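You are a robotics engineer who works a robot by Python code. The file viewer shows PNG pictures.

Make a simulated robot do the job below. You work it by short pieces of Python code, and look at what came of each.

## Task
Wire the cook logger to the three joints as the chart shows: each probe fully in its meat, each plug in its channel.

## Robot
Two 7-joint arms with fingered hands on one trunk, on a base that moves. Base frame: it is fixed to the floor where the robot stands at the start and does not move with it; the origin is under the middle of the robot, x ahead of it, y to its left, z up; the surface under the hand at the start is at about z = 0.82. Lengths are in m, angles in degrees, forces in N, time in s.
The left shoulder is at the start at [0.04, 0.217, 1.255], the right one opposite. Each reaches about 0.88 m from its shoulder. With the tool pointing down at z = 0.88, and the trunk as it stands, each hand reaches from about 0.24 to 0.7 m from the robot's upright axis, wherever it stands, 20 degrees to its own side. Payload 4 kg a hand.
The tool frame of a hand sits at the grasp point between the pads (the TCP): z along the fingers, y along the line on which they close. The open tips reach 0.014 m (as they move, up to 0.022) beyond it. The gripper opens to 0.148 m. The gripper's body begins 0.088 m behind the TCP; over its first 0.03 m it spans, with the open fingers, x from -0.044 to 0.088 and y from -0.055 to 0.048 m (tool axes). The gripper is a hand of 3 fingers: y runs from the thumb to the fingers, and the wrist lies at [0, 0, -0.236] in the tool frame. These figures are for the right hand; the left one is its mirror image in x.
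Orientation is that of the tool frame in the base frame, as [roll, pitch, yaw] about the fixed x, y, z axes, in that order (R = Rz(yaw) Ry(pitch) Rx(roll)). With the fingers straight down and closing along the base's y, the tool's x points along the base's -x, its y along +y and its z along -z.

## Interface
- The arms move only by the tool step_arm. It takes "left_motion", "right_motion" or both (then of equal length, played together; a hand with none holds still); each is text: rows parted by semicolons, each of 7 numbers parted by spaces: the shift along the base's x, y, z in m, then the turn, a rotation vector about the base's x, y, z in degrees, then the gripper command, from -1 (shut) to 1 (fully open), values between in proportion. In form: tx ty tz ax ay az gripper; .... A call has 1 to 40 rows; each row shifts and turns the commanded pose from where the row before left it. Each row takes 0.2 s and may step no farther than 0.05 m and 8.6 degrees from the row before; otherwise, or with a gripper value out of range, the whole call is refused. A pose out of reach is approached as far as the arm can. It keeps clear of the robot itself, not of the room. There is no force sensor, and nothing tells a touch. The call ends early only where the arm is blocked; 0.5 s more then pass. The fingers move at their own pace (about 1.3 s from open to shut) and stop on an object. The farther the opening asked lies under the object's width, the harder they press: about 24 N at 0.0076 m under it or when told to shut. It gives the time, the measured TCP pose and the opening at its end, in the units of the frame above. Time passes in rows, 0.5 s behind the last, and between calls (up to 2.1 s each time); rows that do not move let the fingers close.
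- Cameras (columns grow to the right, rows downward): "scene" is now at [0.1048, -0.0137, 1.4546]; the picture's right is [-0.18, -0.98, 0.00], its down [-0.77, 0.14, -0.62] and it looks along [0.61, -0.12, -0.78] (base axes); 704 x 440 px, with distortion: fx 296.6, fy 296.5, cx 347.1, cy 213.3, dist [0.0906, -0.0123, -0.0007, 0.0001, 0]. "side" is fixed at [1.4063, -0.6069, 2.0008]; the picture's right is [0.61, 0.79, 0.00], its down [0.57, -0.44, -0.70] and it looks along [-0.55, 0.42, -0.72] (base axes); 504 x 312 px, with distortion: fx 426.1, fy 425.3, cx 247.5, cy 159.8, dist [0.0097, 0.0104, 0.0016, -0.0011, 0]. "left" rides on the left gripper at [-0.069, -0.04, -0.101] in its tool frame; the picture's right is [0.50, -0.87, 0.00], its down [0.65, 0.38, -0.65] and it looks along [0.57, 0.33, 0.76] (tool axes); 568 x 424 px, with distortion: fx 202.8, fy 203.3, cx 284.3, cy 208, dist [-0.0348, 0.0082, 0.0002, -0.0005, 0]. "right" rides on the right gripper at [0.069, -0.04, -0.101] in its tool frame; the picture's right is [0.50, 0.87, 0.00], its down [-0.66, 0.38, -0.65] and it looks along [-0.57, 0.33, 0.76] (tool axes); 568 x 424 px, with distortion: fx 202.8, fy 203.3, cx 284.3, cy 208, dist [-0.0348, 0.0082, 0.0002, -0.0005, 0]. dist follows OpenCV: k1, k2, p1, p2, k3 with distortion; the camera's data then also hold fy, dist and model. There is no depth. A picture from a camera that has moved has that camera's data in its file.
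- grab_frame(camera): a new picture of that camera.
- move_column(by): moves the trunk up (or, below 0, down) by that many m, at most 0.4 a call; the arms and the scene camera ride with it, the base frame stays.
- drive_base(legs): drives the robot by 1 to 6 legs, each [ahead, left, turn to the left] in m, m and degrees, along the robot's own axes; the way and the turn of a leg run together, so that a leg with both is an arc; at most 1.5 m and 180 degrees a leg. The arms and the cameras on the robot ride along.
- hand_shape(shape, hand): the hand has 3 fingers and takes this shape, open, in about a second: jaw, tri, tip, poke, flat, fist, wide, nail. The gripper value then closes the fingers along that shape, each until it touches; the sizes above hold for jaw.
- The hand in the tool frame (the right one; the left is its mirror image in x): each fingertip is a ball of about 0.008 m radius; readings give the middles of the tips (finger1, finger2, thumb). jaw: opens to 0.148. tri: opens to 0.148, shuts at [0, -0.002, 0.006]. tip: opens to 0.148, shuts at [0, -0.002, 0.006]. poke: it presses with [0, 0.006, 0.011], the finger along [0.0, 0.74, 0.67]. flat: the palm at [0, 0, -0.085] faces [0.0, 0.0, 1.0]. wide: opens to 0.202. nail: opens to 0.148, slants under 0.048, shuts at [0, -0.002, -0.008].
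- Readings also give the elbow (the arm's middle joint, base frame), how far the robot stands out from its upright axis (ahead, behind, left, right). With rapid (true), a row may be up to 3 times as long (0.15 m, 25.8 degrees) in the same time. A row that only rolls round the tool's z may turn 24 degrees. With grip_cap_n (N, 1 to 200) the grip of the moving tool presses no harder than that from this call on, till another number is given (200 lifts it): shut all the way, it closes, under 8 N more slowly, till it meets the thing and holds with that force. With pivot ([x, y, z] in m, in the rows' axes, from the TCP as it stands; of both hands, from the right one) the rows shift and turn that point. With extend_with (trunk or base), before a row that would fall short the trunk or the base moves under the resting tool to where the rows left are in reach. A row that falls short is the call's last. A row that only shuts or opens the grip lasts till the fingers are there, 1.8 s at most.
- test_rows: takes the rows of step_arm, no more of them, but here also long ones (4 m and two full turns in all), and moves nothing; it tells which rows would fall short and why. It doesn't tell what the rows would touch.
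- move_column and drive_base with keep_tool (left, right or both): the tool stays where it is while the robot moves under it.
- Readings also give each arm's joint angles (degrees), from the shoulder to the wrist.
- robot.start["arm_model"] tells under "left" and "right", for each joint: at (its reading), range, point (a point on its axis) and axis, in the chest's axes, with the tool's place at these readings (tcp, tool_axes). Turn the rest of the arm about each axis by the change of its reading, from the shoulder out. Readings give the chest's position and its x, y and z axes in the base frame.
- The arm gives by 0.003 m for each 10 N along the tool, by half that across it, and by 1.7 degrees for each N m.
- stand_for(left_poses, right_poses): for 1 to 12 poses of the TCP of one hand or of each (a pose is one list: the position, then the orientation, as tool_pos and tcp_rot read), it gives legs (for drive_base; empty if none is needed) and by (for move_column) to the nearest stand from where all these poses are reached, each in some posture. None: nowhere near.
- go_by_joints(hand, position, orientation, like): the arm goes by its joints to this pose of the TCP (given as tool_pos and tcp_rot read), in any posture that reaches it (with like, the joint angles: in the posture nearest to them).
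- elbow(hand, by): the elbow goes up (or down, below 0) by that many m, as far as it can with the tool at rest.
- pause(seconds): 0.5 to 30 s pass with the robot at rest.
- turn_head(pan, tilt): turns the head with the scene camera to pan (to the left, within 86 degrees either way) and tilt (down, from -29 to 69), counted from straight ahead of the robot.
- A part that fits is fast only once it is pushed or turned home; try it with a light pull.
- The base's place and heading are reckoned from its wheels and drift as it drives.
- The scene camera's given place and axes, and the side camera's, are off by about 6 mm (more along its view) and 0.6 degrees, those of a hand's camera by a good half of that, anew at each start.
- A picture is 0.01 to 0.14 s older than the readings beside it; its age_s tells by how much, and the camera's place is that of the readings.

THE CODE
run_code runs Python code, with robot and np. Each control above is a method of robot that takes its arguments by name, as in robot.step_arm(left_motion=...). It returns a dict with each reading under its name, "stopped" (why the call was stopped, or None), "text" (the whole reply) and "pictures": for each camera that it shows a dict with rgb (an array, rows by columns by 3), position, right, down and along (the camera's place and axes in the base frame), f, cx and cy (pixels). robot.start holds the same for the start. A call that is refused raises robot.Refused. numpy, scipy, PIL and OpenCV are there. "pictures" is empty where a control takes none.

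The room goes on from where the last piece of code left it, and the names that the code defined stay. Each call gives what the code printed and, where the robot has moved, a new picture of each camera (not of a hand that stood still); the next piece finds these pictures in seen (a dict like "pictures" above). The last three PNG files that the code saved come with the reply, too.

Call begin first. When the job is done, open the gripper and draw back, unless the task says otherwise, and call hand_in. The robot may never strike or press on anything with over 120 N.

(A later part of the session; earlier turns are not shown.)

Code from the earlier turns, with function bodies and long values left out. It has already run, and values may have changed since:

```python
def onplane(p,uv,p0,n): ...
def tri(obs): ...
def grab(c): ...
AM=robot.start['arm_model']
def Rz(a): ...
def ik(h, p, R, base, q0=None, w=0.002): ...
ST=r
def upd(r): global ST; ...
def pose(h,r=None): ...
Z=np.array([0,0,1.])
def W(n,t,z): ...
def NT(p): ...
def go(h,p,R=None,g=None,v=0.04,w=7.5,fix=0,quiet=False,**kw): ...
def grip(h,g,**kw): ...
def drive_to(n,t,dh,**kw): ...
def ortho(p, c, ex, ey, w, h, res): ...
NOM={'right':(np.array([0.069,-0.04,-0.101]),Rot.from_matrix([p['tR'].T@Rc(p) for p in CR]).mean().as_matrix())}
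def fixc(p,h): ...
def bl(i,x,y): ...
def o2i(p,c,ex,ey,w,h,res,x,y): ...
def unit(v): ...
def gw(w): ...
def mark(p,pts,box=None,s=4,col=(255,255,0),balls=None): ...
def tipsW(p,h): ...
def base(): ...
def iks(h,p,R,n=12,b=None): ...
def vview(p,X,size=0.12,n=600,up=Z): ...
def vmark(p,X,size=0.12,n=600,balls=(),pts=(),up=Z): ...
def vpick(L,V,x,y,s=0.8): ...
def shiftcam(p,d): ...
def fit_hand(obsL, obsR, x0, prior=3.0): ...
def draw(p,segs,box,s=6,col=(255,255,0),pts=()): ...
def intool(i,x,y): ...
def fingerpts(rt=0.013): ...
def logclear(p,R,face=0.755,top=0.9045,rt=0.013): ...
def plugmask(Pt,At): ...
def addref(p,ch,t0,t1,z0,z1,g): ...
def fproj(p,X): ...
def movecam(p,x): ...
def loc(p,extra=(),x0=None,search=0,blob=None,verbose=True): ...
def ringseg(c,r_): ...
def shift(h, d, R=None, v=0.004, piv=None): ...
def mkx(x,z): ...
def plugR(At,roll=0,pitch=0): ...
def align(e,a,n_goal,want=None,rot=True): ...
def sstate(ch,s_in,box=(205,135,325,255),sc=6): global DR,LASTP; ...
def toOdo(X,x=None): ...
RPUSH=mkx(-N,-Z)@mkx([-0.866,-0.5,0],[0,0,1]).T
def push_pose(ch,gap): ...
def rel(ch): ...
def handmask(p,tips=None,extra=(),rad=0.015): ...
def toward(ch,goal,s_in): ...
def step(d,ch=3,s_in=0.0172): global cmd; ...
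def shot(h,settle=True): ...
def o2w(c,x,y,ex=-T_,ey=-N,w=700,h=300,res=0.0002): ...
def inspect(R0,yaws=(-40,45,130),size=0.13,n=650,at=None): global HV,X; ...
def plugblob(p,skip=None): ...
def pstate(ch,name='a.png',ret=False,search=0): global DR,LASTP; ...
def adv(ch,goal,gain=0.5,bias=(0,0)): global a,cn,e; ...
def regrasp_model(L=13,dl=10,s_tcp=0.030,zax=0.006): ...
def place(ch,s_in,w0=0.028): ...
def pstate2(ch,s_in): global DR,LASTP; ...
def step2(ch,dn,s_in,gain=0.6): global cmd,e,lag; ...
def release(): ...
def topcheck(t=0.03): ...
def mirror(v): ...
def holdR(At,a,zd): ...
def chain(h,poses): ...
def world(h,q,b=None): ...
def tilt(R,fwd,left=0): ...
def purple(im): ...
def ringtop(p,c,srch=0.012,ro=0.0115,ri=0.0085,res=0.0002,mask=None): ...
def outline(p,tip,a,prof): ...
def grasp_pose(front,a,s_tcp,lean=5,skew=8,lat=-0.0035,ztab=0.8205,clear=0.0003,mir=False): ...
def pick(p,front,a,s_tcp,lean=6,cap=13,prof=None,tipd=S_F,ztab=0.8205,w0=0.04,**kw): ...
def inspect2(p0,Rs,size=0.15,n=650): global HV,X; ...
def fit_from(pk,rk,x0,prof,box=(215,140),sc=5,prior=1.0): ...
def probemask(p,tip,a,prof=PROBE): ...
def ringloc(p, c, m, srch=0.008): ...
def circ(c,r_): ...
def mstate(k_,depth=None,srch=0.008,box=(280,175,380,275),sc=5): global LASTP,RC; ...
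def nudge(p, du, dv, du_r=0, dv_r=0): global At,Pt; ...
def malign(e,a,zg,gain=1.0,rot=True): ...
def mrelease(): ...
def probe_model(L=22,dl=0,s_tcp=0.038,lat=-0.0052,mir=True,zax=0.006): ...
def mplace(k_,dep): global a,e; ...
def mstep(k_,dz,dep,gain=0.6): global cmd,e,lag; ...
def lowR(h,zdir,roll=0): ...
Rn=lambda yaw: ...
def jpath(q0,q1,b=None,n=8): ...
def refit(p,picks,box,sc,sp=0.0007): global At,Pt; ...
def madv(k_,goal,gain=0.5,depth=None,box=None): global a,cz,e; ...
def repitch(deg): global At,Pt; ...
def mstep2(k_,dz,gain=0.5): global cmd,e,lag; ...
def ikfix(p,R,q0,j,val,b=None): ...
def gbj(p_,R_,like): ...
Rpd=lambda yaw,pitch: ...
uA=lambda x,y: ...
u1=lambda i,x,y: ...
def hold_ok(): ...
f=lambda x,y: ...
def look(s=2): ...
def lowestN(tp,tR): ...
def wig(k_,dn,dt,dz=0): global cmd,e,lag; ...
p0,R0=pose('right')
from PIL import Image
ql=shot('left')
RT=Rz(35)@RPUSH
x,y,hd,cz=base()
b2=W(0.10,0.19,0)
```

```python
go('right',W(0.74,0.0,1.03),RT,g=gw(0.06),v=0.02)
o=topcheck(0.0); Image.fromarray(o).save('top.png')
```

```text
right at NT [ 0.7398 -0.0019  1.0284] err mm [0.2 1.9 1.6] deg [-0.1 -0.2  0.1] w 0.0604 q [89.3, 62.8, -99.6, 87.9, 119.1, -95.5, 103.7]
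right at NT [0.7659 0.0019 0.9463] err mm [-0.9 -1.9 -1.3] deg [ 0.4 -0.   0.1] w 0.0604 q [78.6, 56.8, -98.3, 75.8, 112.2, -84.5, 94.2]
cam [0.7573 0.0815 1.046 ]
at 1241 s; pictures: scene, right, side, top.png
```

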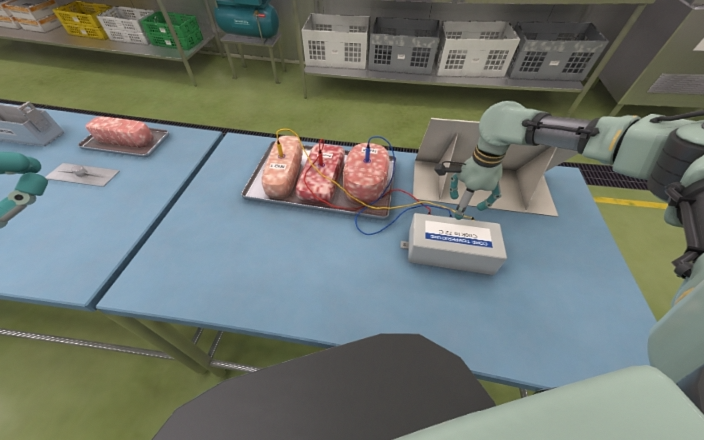

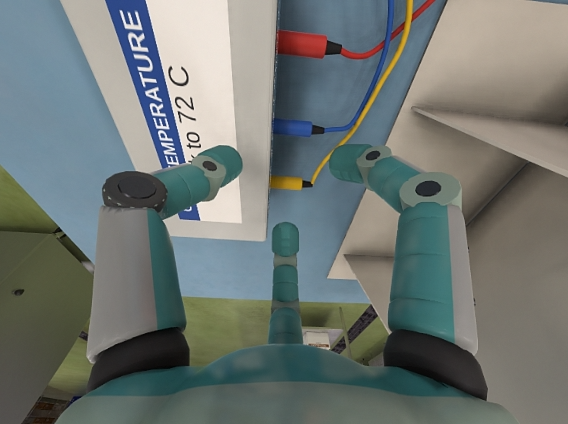

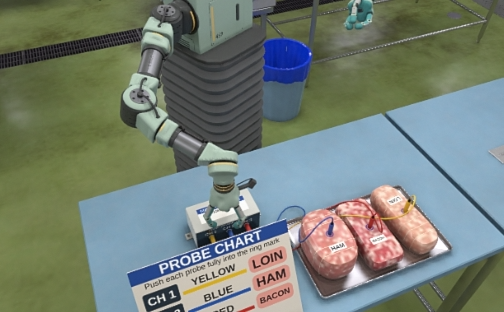

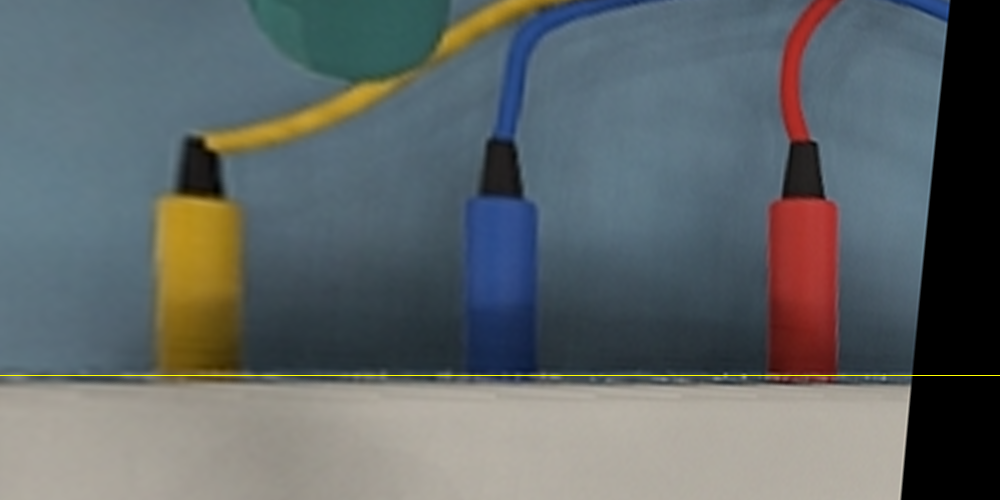

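```python
go('right',W(0.75,0.0,1.03),RT,v=0.015)
go('right',W(0.58,-0.03,1.10),RT,v=0.025)
RH=W(0.9245,0.2755,0.9235)
im,V=vmark(ql,RH+Z*0.02,0.12,700,pts=[RH,RH+Z*0.05]); Image.fromarray(im).save('v1.png')
s=robot.grab_frame(camera='side')['pictures']['side']['rgb']
Image.fromarray(s[165:312,110:470]).resize((1440,588),Image.LANCZOS).save('s1.png')
```

```text
right at NT [ 0.7489 -0.0017  1.0309] err mm [ 1.1  1.7 -0.9] deg [ 0.1  0.1 -0.1] w 0.0604 q [88.5, 62.0, -98.0, 85.5, 119.0, -96.2, 102.6]
right at NT [ 0.5807 -0.0295  1.0984] err mm [-0.7 -0.5  1.6] deg [ 0.1  0.2 -0.1] w 0.0604 q [99.8, 82.1, -98.3, 127.5, 127.0, -109.6, 130.5]
at 1245 s; pictures: scene, right, side, v1.png, s1.png
```

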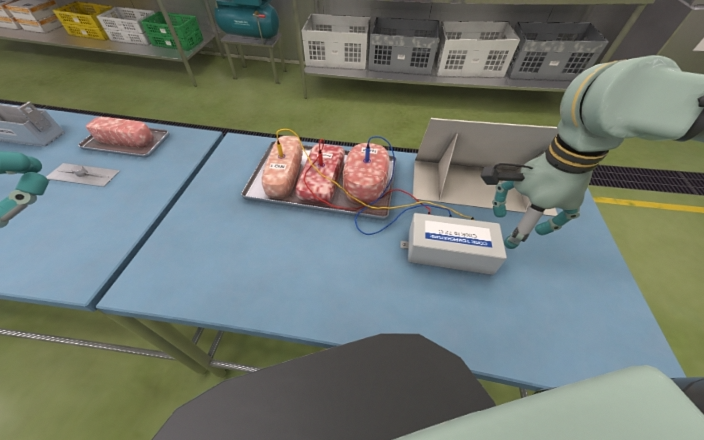

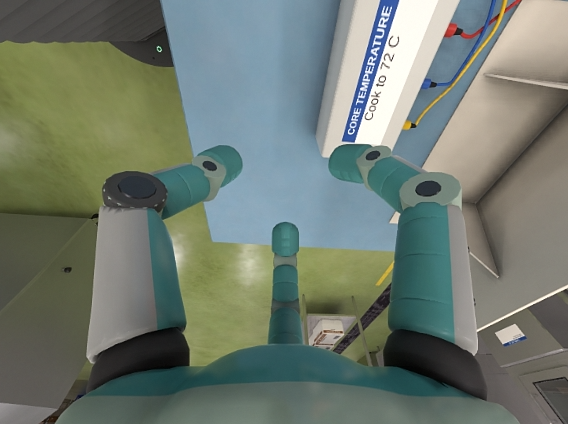

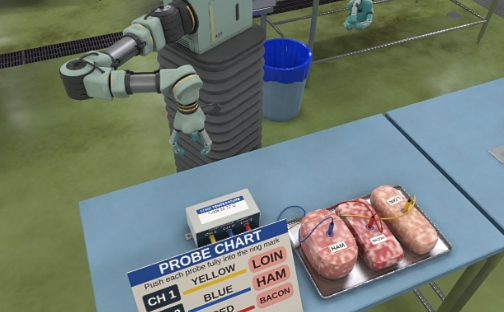

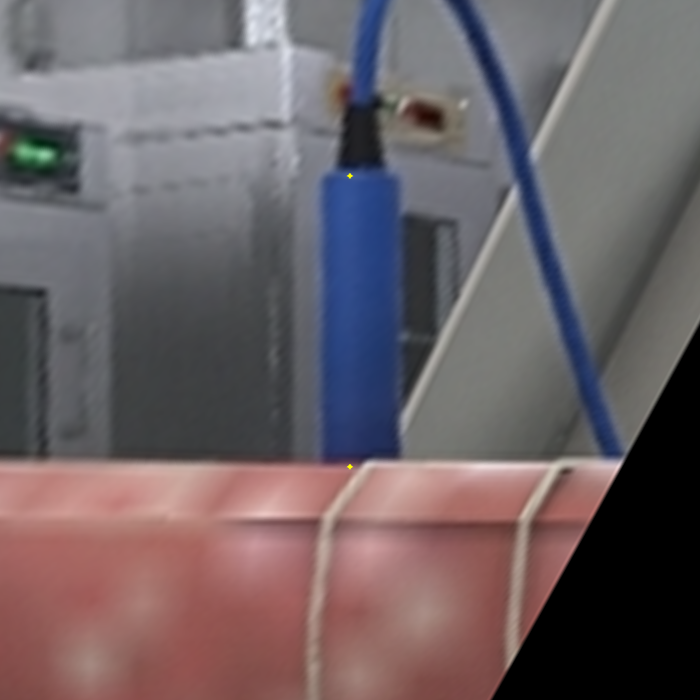

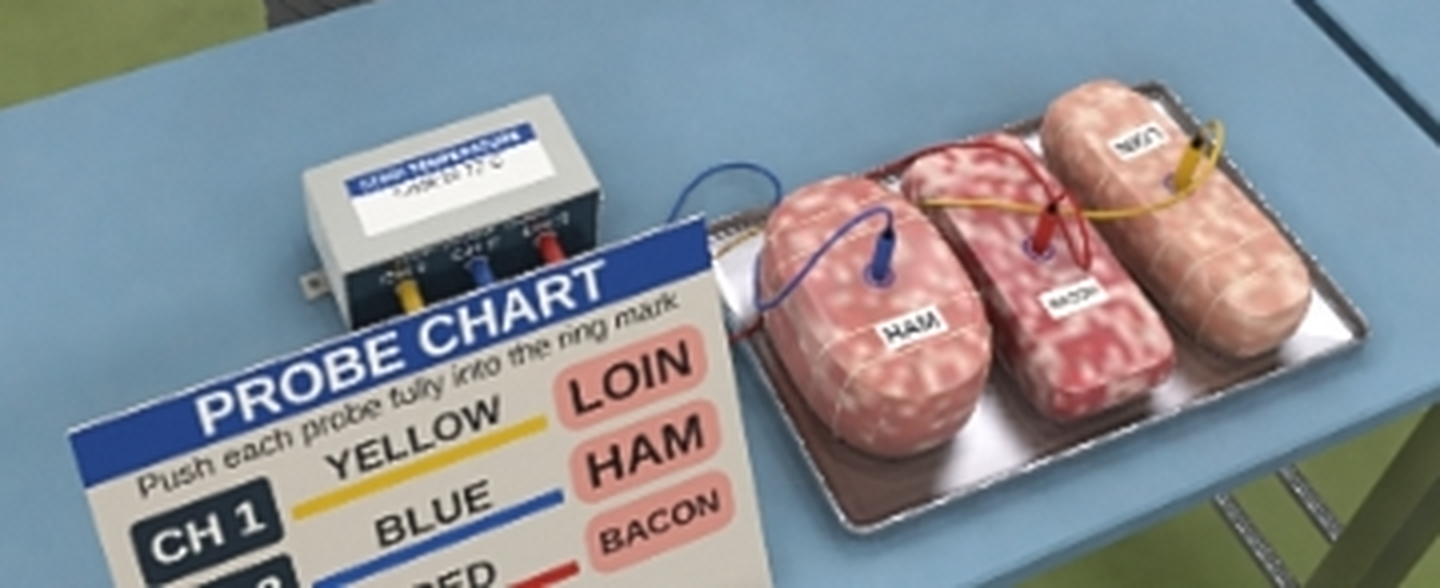

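```python
grip('right',1.0,grip_cap_n=200); grip('left',1.0)
upd(robot.pause(seconds=8))
fr=[robot.grab_frame(camera='side')['pictures']['side']['rgb'].astype(float) for i in range(6)]
s=np.mean(fr,0).astype(np.uint8)
s0=robot.start['pictures']['side']['rgb']
a=np.vstack([s0[140:312,70:504],s[140:312,70:504]])
Image.fromarray(a).resize((1302,1032),Image.LANCZOS).save('cmp.png')
b=np.vstack([s[205:255,190:270],s[262:312,130:210]])
Image.fromarray(b).resize((800,1000),Image.BICUBIC).save('lab.png')
```

```text
right jaw w 0.1458 [[0.071, 0.041, 0.0054], [-0.0712, 0.041, 0.0057], [-0.0005, -0.0816, 0.005]]
left jaw w 0.1469 [[-0.0714, 0.0407, 0.006], [0.0709, 0.0411, 0.0064], [-0.0005, -0.0823, 0.0058]]
at 1256 s; pictures: scene, right, left, side, cmp.png, lab.png
```

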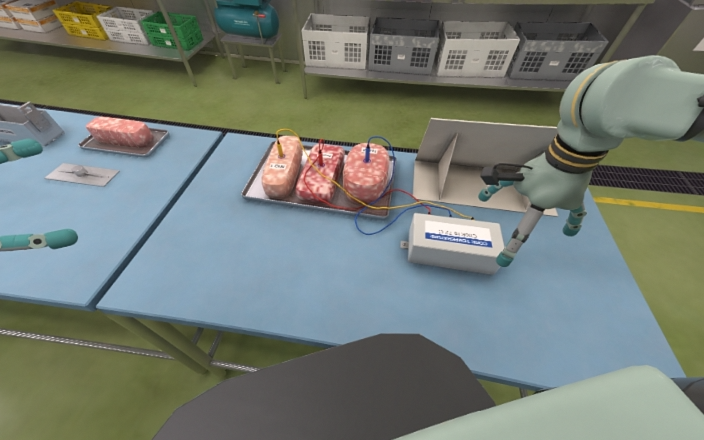

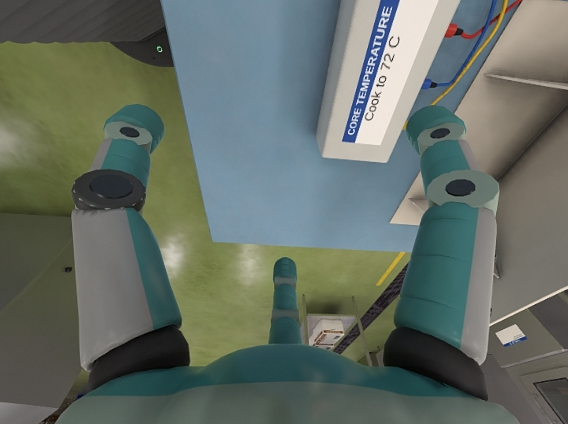

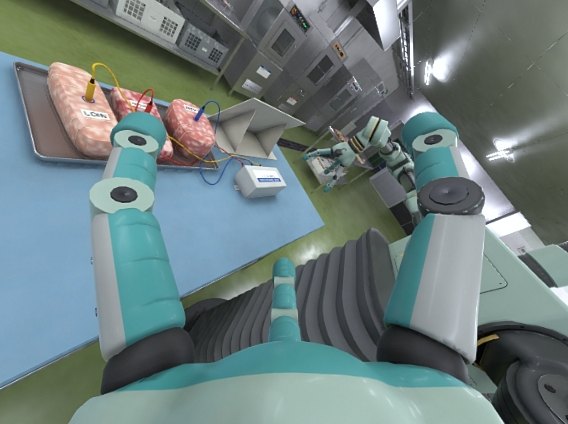

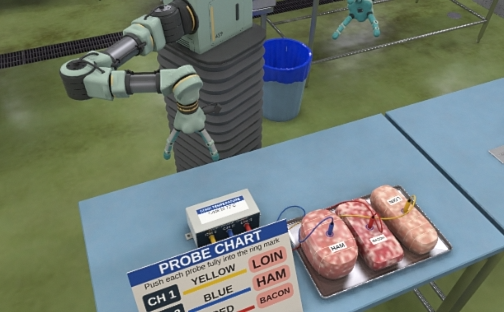

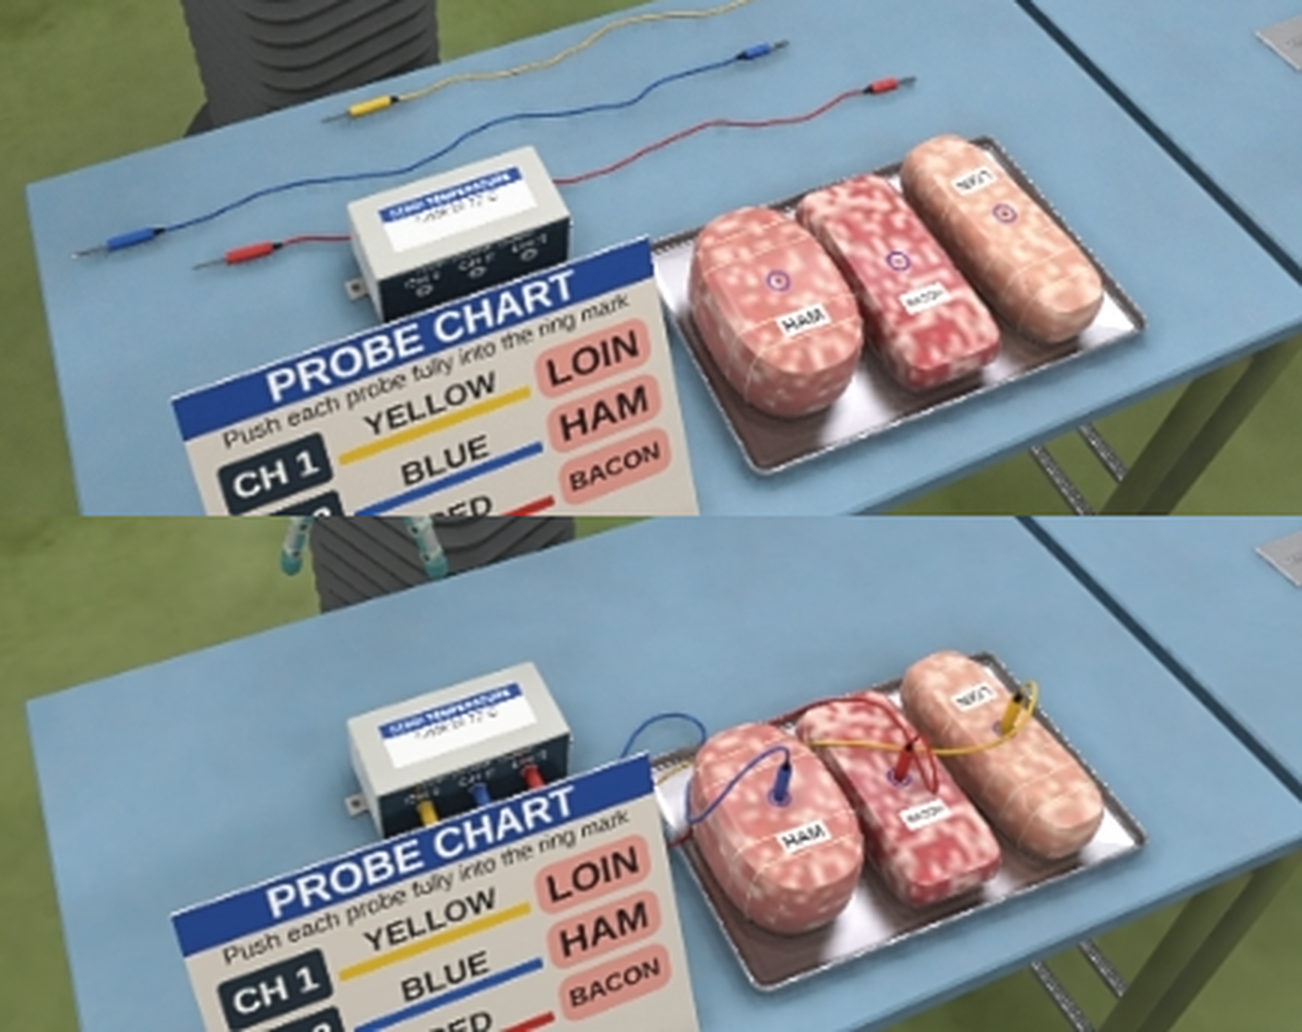

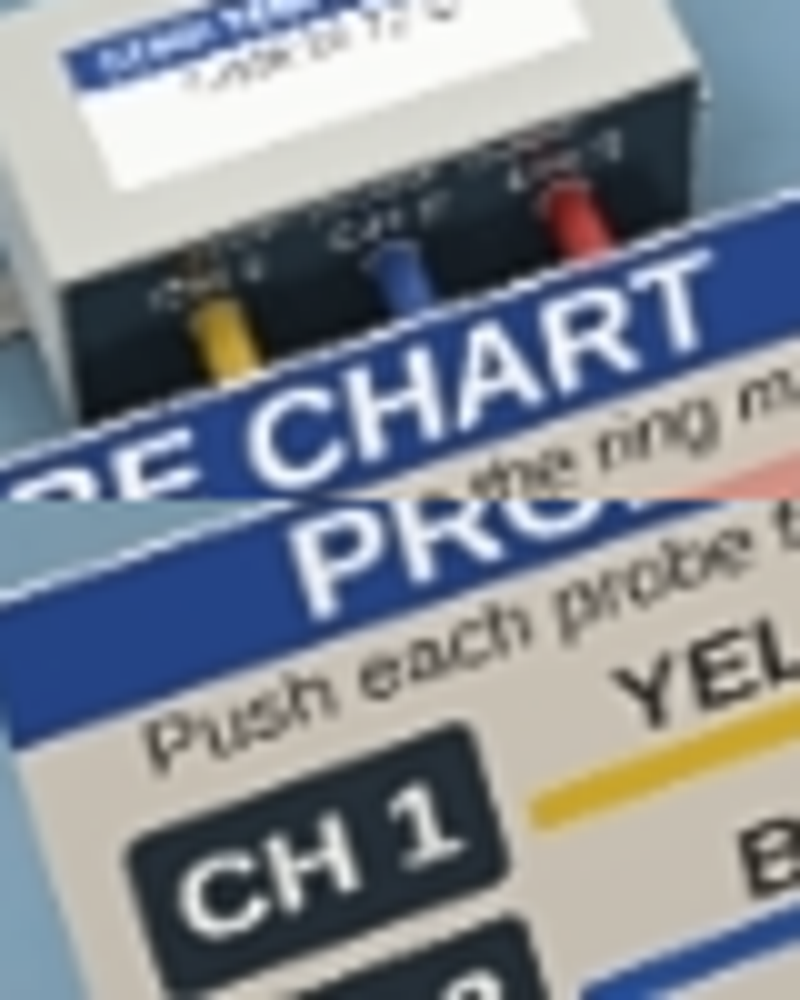

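```python
go('right',W(0.58,-0.18,1.08),RT,g=gw(0.03),v=0.025)
sc=grab('scene'); sd=grab('side')
Image.fromarray(sc['rgb'][90:250,380:660]).resize((1120,640),Image.BICUBIC).save('a.png')
Image.fromarray(sd['rgb'][200:312,100:330]).resize((1150,560),Image.BICUBIC).save('b.png')
print(NT(tri([(sc,(432,119)),(sd,(286,219))])[0]),tri([(sc,(432,119)),(sd,(286,219))])[1])
```

```text
right at NT [ 0.5796 -0.181   1.0801] err mm [ 0.4  1.  -0.1] deg [-0.3 -0.   0. ] w 0.0357 q [97.3, 101.4, -96.1, 116.8, 125.6, -111.4, 101.5]
[0.9261 0.1187 1.0759] [0.006 0.006]
at 1258 s; pictures: scene, right, side, a.png, b.png
```

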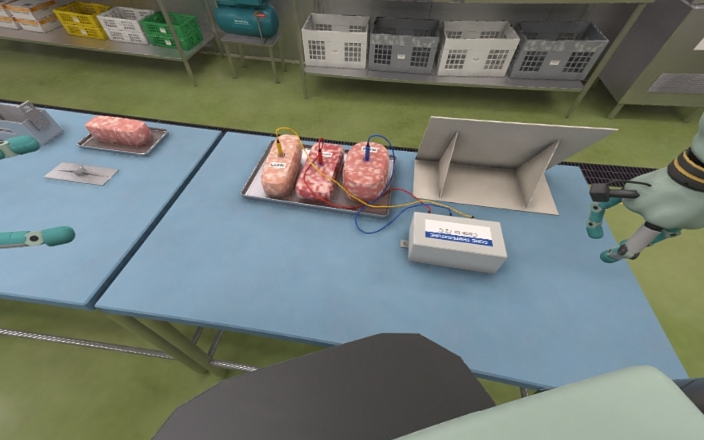

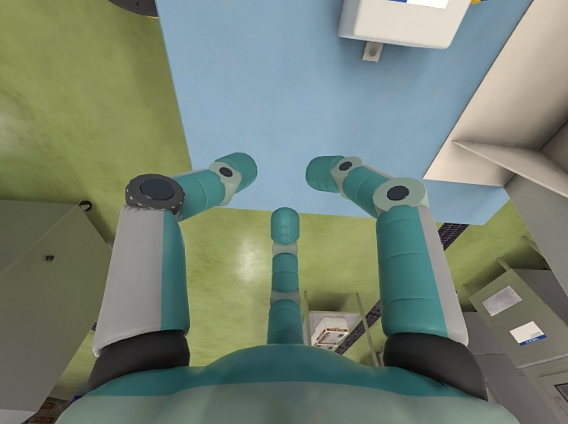

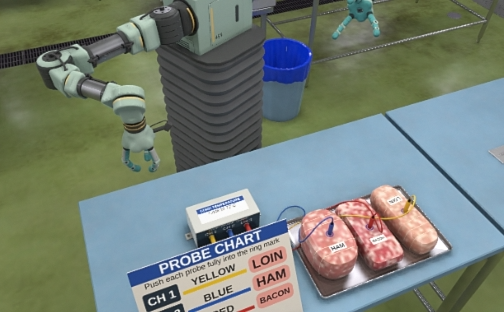

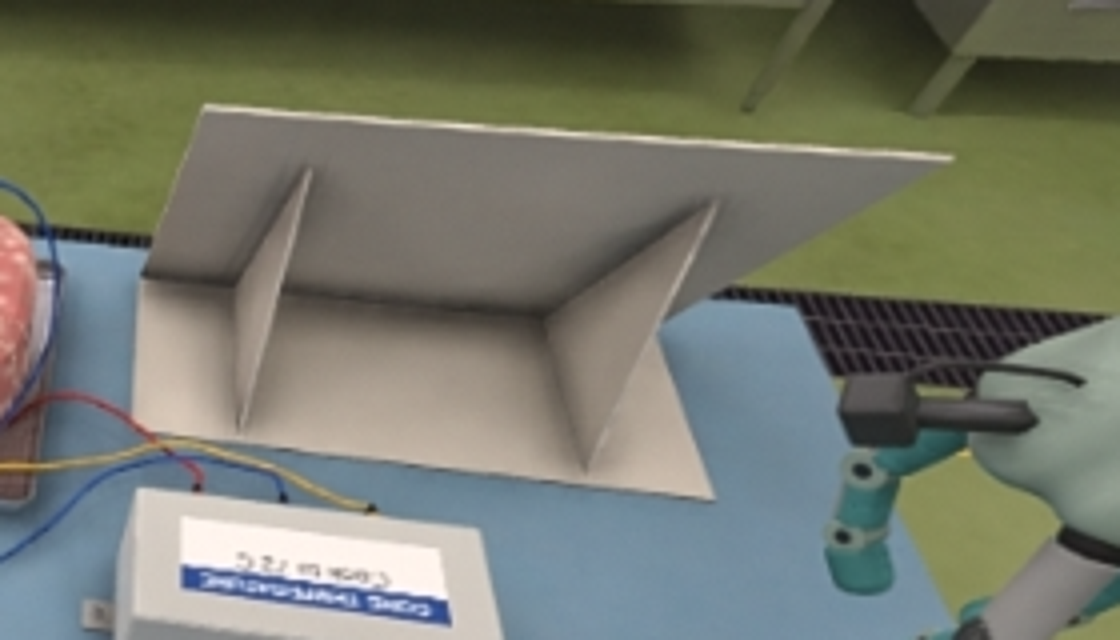

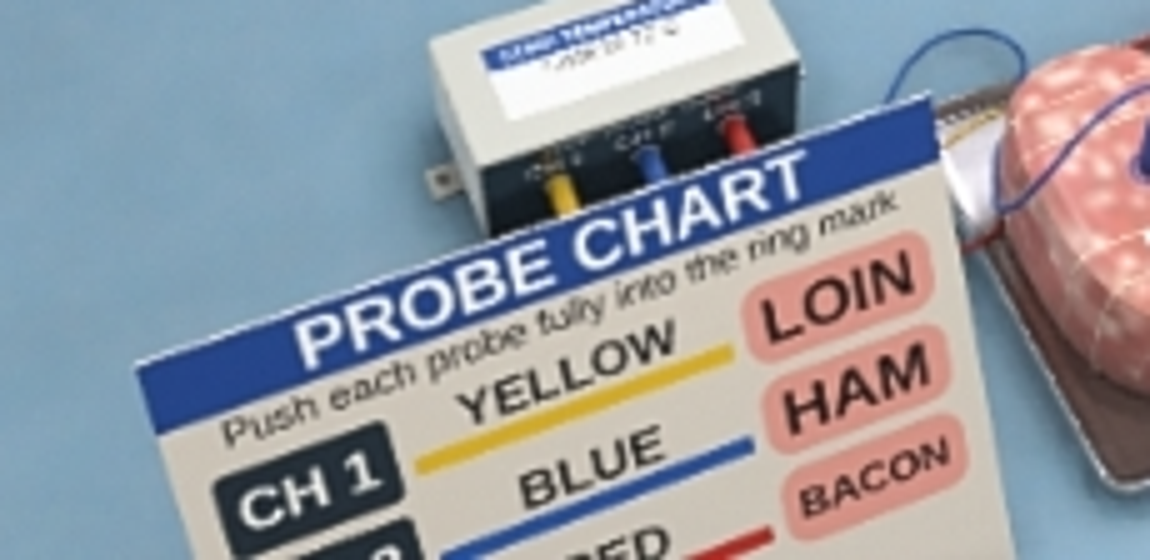

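```python
A1=tri([(sc,(431.5,116.5)),(sd,(286,219))]);A2=tri([(sc,(618,129.5)),(sd,(127,272))]);A3=onplane(sc,(416,158.5),W(0,0,0.823),Z)
print(NT(A1[0]),A1[1],NT(A2[0]),A2[1],NT(A3))
A1=A1[0];A2=A2[0]
ex=unit(A1-A2); ey=A3-A1; ey=unit(ey-ex*(ey@ex)); nn=np.cross(ey,ex); print(NT(nn),NT(ex),NT(ey))
if NT(nn)[0]<0: nn=-nn
XC=A2+ex*0.05+ey*0.17
best=[]
q0=np.array(ST['right_joint angles'])
for tt in (-0.15,-0.05):
 for nC in (0.96,0.99,1.02):
  for zC in (1.22,1.28):
   for pitch in (30,45,60):
    zd=W(np.cos(np.radians(pitch)),0,-np.sin(np.radians(pitch)))
    for roll in (120,150,180,210,240):
        Rr=lowR('right',zd,roll); pcam=W(nC,tt,zC); P=pcam-Rr@NOM['right'][0]
        if P[2]<1.14: continue
        c=(Rr@NOM['right'][1]).T@(XC-pcam); u=c[:2]/c[2]*203+[284,208]
        if c[2]<0 or not(20<u[0]<548 and 10<u[1]<330): continue
        q,e_=ik('right',P,Rr,base(),q0)
        d=pcam-XC
        if e_<0.002: best.append((round((d@nn)/np.linalg.norm(d)**2,2),tt,nC,zC,pitch,roll,u.round(0),NT(P),q.round(0)))
best.sort(key=lambda b:-b[0])
for b in best[:12]: print(b)
```

```text
[0.9291 0.1191 1.0803] [0.0039 0.0039] [ 0.9212 -0.2981  1.0826] [0.0011 0.0011] [1.0728 0.1126 0.823 ]
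[ 0.8728 -0.0138  0.4878] [ 0.0189  0.9998 -0.0055] [ 0.4877 -0.014  -0.8729]
(np.float64(1.39), -0.15, 1.02, 1.28, 30, 210, array([470., 253.]), array([ 1.0729, -0.1102,  1.1696]), array([  88.,   41., -101.,   13.,  116.,  -30.,  150.]))
(np.float64(1.19), -0.15, 0.99, 1.28, 30, 150, array([249., 273.]), array([ 1.043 , -0.19  ,  1.1697]), array([ 87.,  56., -93.,  30., 104., -30.,  95.]))
(np.float64(1.19), -0.15, 0.99, 1.28, 30, 180, array([345., 269.]), array([ 1.0376, -0.1501,  1.1604]), array([ 84.,  58., -89.,  43.,  80., -32., 149.]))
(np.float64(1.19), -0.15, 0.99, 1.28, 45, 150, array([267., 222.]), array([ 1.0126, -0.19  ,  1.1598]), array([ 92.,  52., -94.,  22., 113., -53.,  96.]))
(np.float64(1.19), -0.15, 0.99, 1.28, 45, 180, array([343., 214.]), array([ 1.005 , -0.1501,  1.1522]), array([ 92.,  57., -95.,  40.,  98., -52., 145.]))
(np.float64(1.19), -0.15, 0.99, 1.28, 60, 180, array([344., 160.]), array([ 0.9714, -0.1501,  1.1527]), array([ 96.,  50., -98.,  26., 115., -73., 141.]))
(np.float64(1.19), -0.15, 0.99, 1.28, 60, 210, array([401., 114.]), array([ 0.9806, -0.1102,  1.158 ]), array([ 103.,   44., -131.,   24.,  140.,  -66.,  169.]))
(np.float64(1.12), -0.05, 1.02, 1.28, 30, 150, array([295., 305.]), array([ 1.073 , -0.09  ,  1.1697]), array([  88.,   43., -100.,   22.,  100.,  -29.,  105.]))
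(np.float64(1.12), -0.05, 1.02, 1.28, 30, 180, array([410., 288.]), array([ 1.0676, -0.0501,  1.1604]), array([ 86.,  45., -93.,  34.,  76., -33., 158.]))
(np.float64(1.12), -0.05, 1.02, 1.28, 45, 180, array([402., 232.]), array([ 1.035 , -0.0501,  1.1522]), array([ 92.,  43., -99.,  30.,  99., -51., 150.]))
(np.float64(0.97), -0.15, 0.96, 1.28, 30, 120, array([159., 229.]), array([ 1.0276, -0.2191,  1.1951]), array([ 89.,  61., -89.,  35., 101., -34.,  66.]))
(np.float64(0.97), -0.15, 0.96, 1.28, 30, 150, array([254., 255.]), array([ 1.013 , -0.19  ,  1.1697]), array([ 85.,  65., -89.,  50.,  81., -32., 119.]))
at 1258 s; pictures: none, as the robot has not moved
```

```python
zd=W(np.cos(np.radians(45)),0,-np.sin(np.radians(45))); Rr=lowR('right',zd,150); P=W(0.99,-0.15,1.29)-Rr@NOM['right'][0]
path=[(W(0.66,-0.19,1.18),RT),(W(0.85,-0.19,1.19),Rr),(P,Rr)]
t=chain('right',path)
if 'every row is in reach' in t:
    for p_,R_ in path:
        r=go('right',p_,R_,v=0.02,w=5)
        if r.get('stopped'): break
    qc=shot('right')
    o=ortho(qc,A2+ex*0.21+ey*0.15,ex,ey,1000,760,0.00045); Image.fromarray(o).save('chart.png')
```

```text
[2, 6, 8] every row is in reach
right at NT [ 0.6601 -0.1883  1.1831] err mm [-0.1 -1.7 -3.1] deg [-0.2 -0.1  0. ] w 0.0306 q [99.2, 88.6, -80.3, 95.8, 145.7, -139.1, 110.8]
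right at NT [ 0.8514 -0.1907  1.1894] err mm [-1.4  0.7  0.6] deg [ 0.2 -0.2 -0. ] w 0.0306 q [88.8, 87.3, -81.6, 92.1, 84.8, -68.9, 143.8]
right at NT [ 1.0163 -0.1901  1.1676] err mm [-3.6  0.1  2.2] deg [-0.1  0.1  0.1] w 0.0306 q [89.7, 48.8, -73.9, 14.0, 100.0, -57.6, 91.5]
at 1267 s; pictures: scene, right, side, chart.png
```

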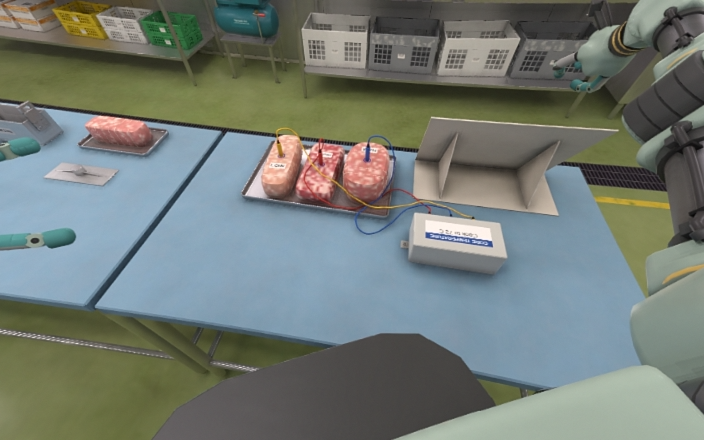

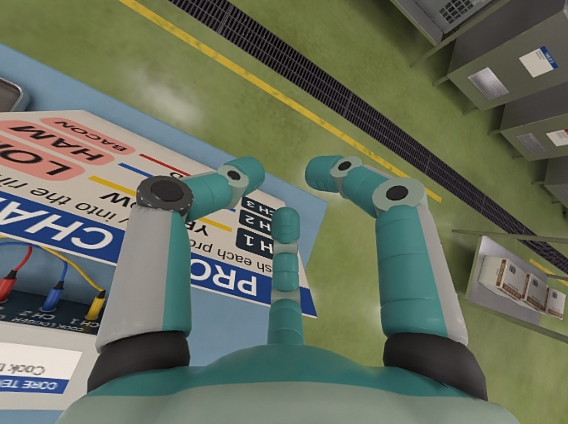

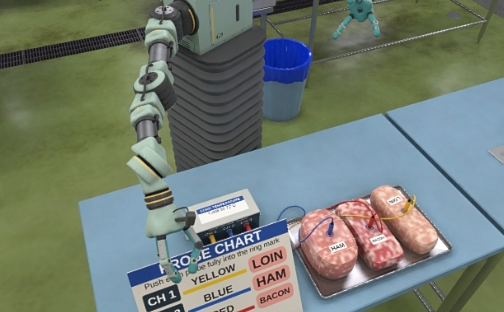

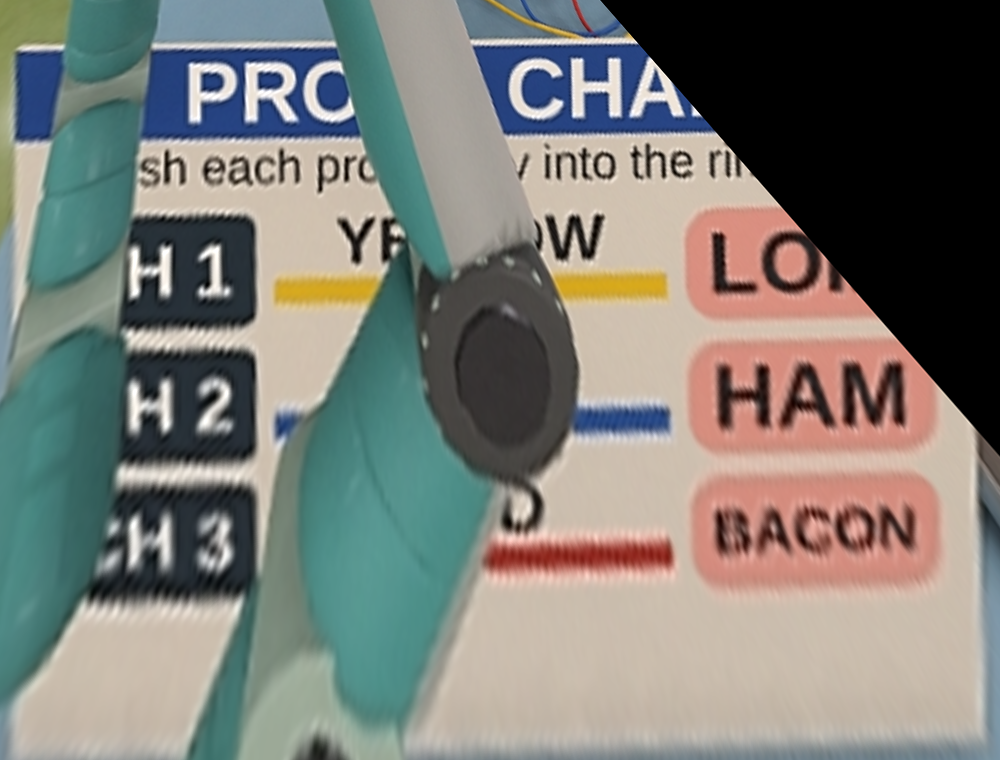

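```python
Image.fromarray(qc['rgb'][230:350,0:140][::-1,::-1]).resize((980,840),Image.BICUBIC).save('lab.png')
for p_,R_ in [path[1],path[0],(W(0.54,-0.19,1.12),RT)]:
    r=go('right',p_,R_,v=0.02,w=5)
    if r.get('stopped'): break
grip('right',1.0)
upd(robot.pause(seconds=3))
sc=grab('scene'); Image.fromarray(sc['rgb'][100:290,225:565]).resize((1360,760),Image.LANCZOS).save('fin.png')
```

```text
right at NT [ 0.8484 -0.1895  1.1904] err mm [ 1.6 -0.5 -0.4] deg [-0.   0.1  0.1] w 0.0306 q [90.2, 87.8, -83.9, 92.9, 84.1, -67.7, 144.6]
right at NT [ 0.6595 -0.1921  1.1804] err mm [ 0.5  2.1 -0.4] deg [ 0.3 -0.1  0. ] w 0.0306 q [92.9, 88.7, -74.4, 95.9, 145.2, -139.2, 110.6]
right at NT [ 0.5399 -0.1862  1.1187] err mm [ 0.1 -3.8  1.3] deg [-0.1 -0.1  0.1] w 0.0306 q [91.4, 106.6, -82.0, 123.3, 136.5, -121.3, 108.5]
right jaw w 0.148 [[0.0708, 0.041, 0.0059], [-0.0714, 0.0402, 0.006], [-0.0002, -0.082, 0.0056]]
at 1281 s; pictures: scene, right, side, lab.png, fin.png
```

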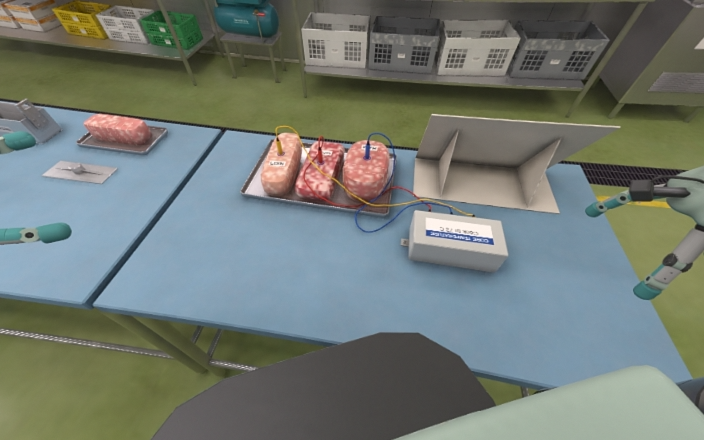

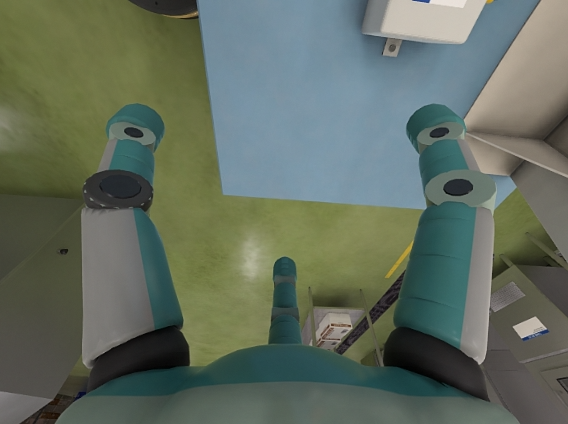

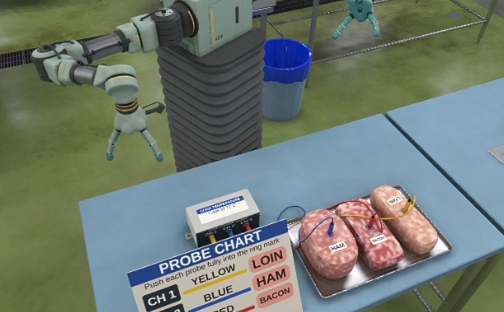

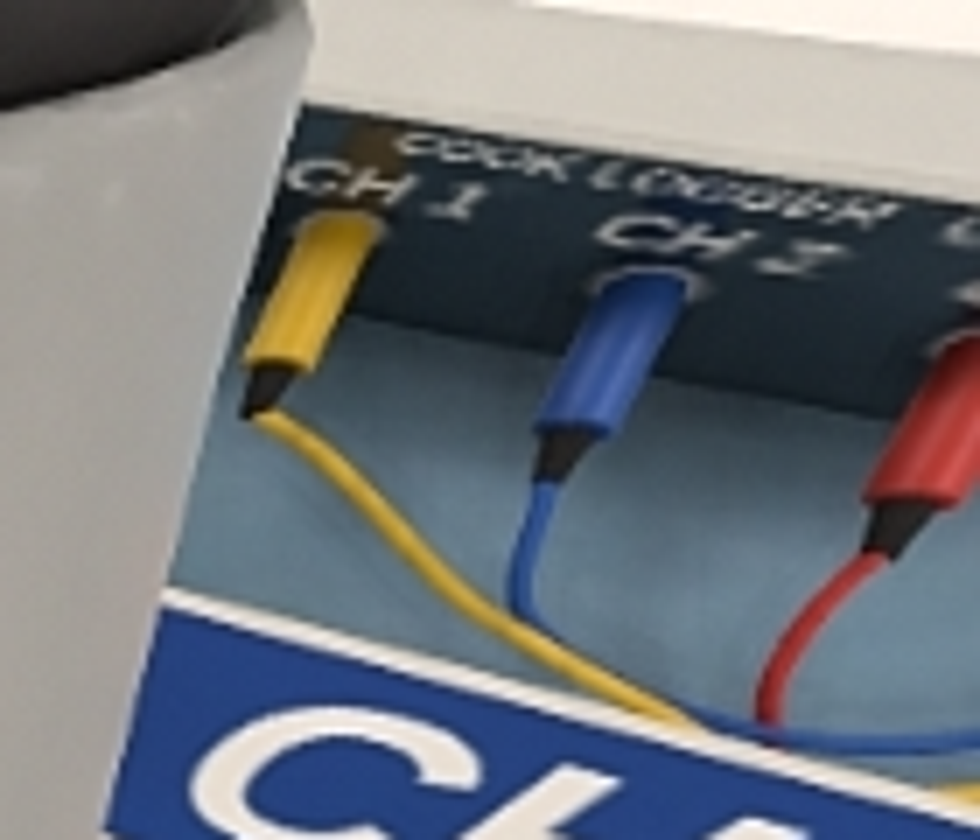

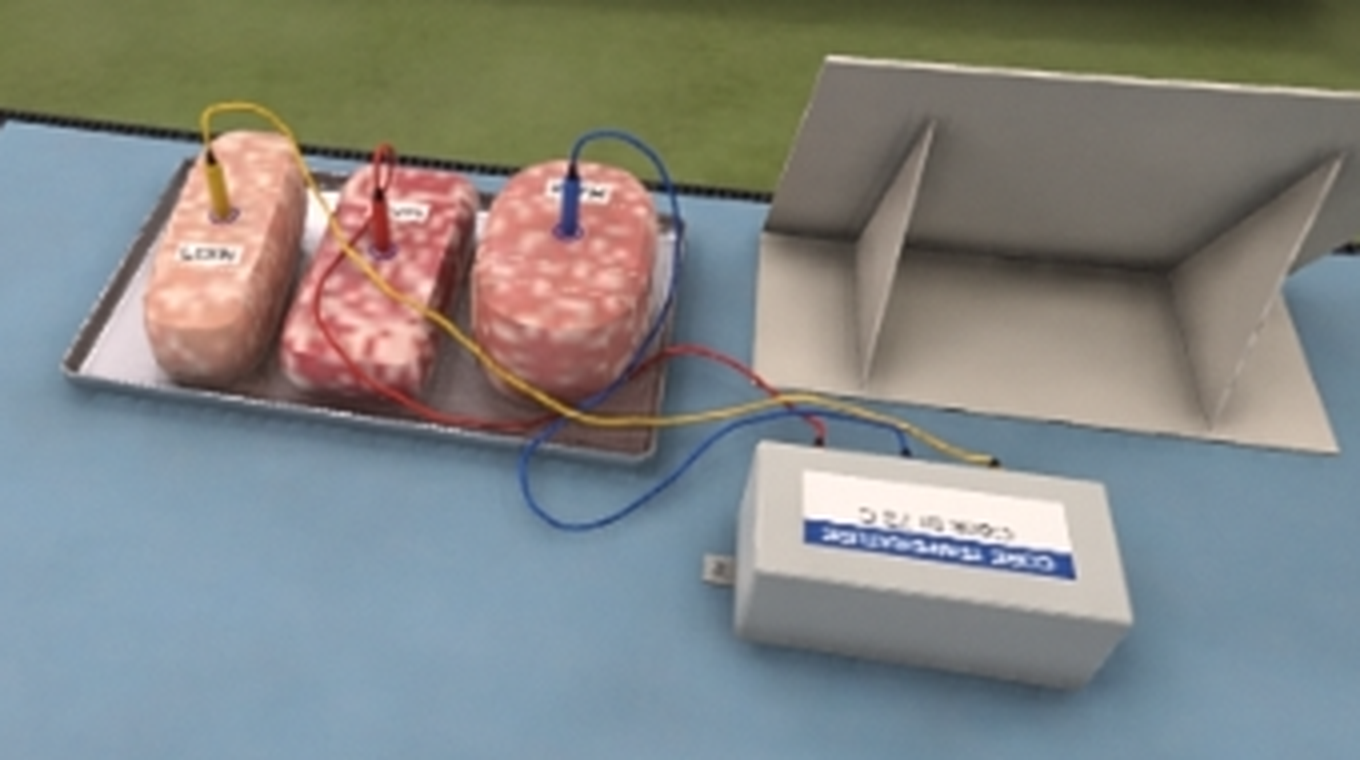

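Request:
hand_in()

```text
Handed in.
```

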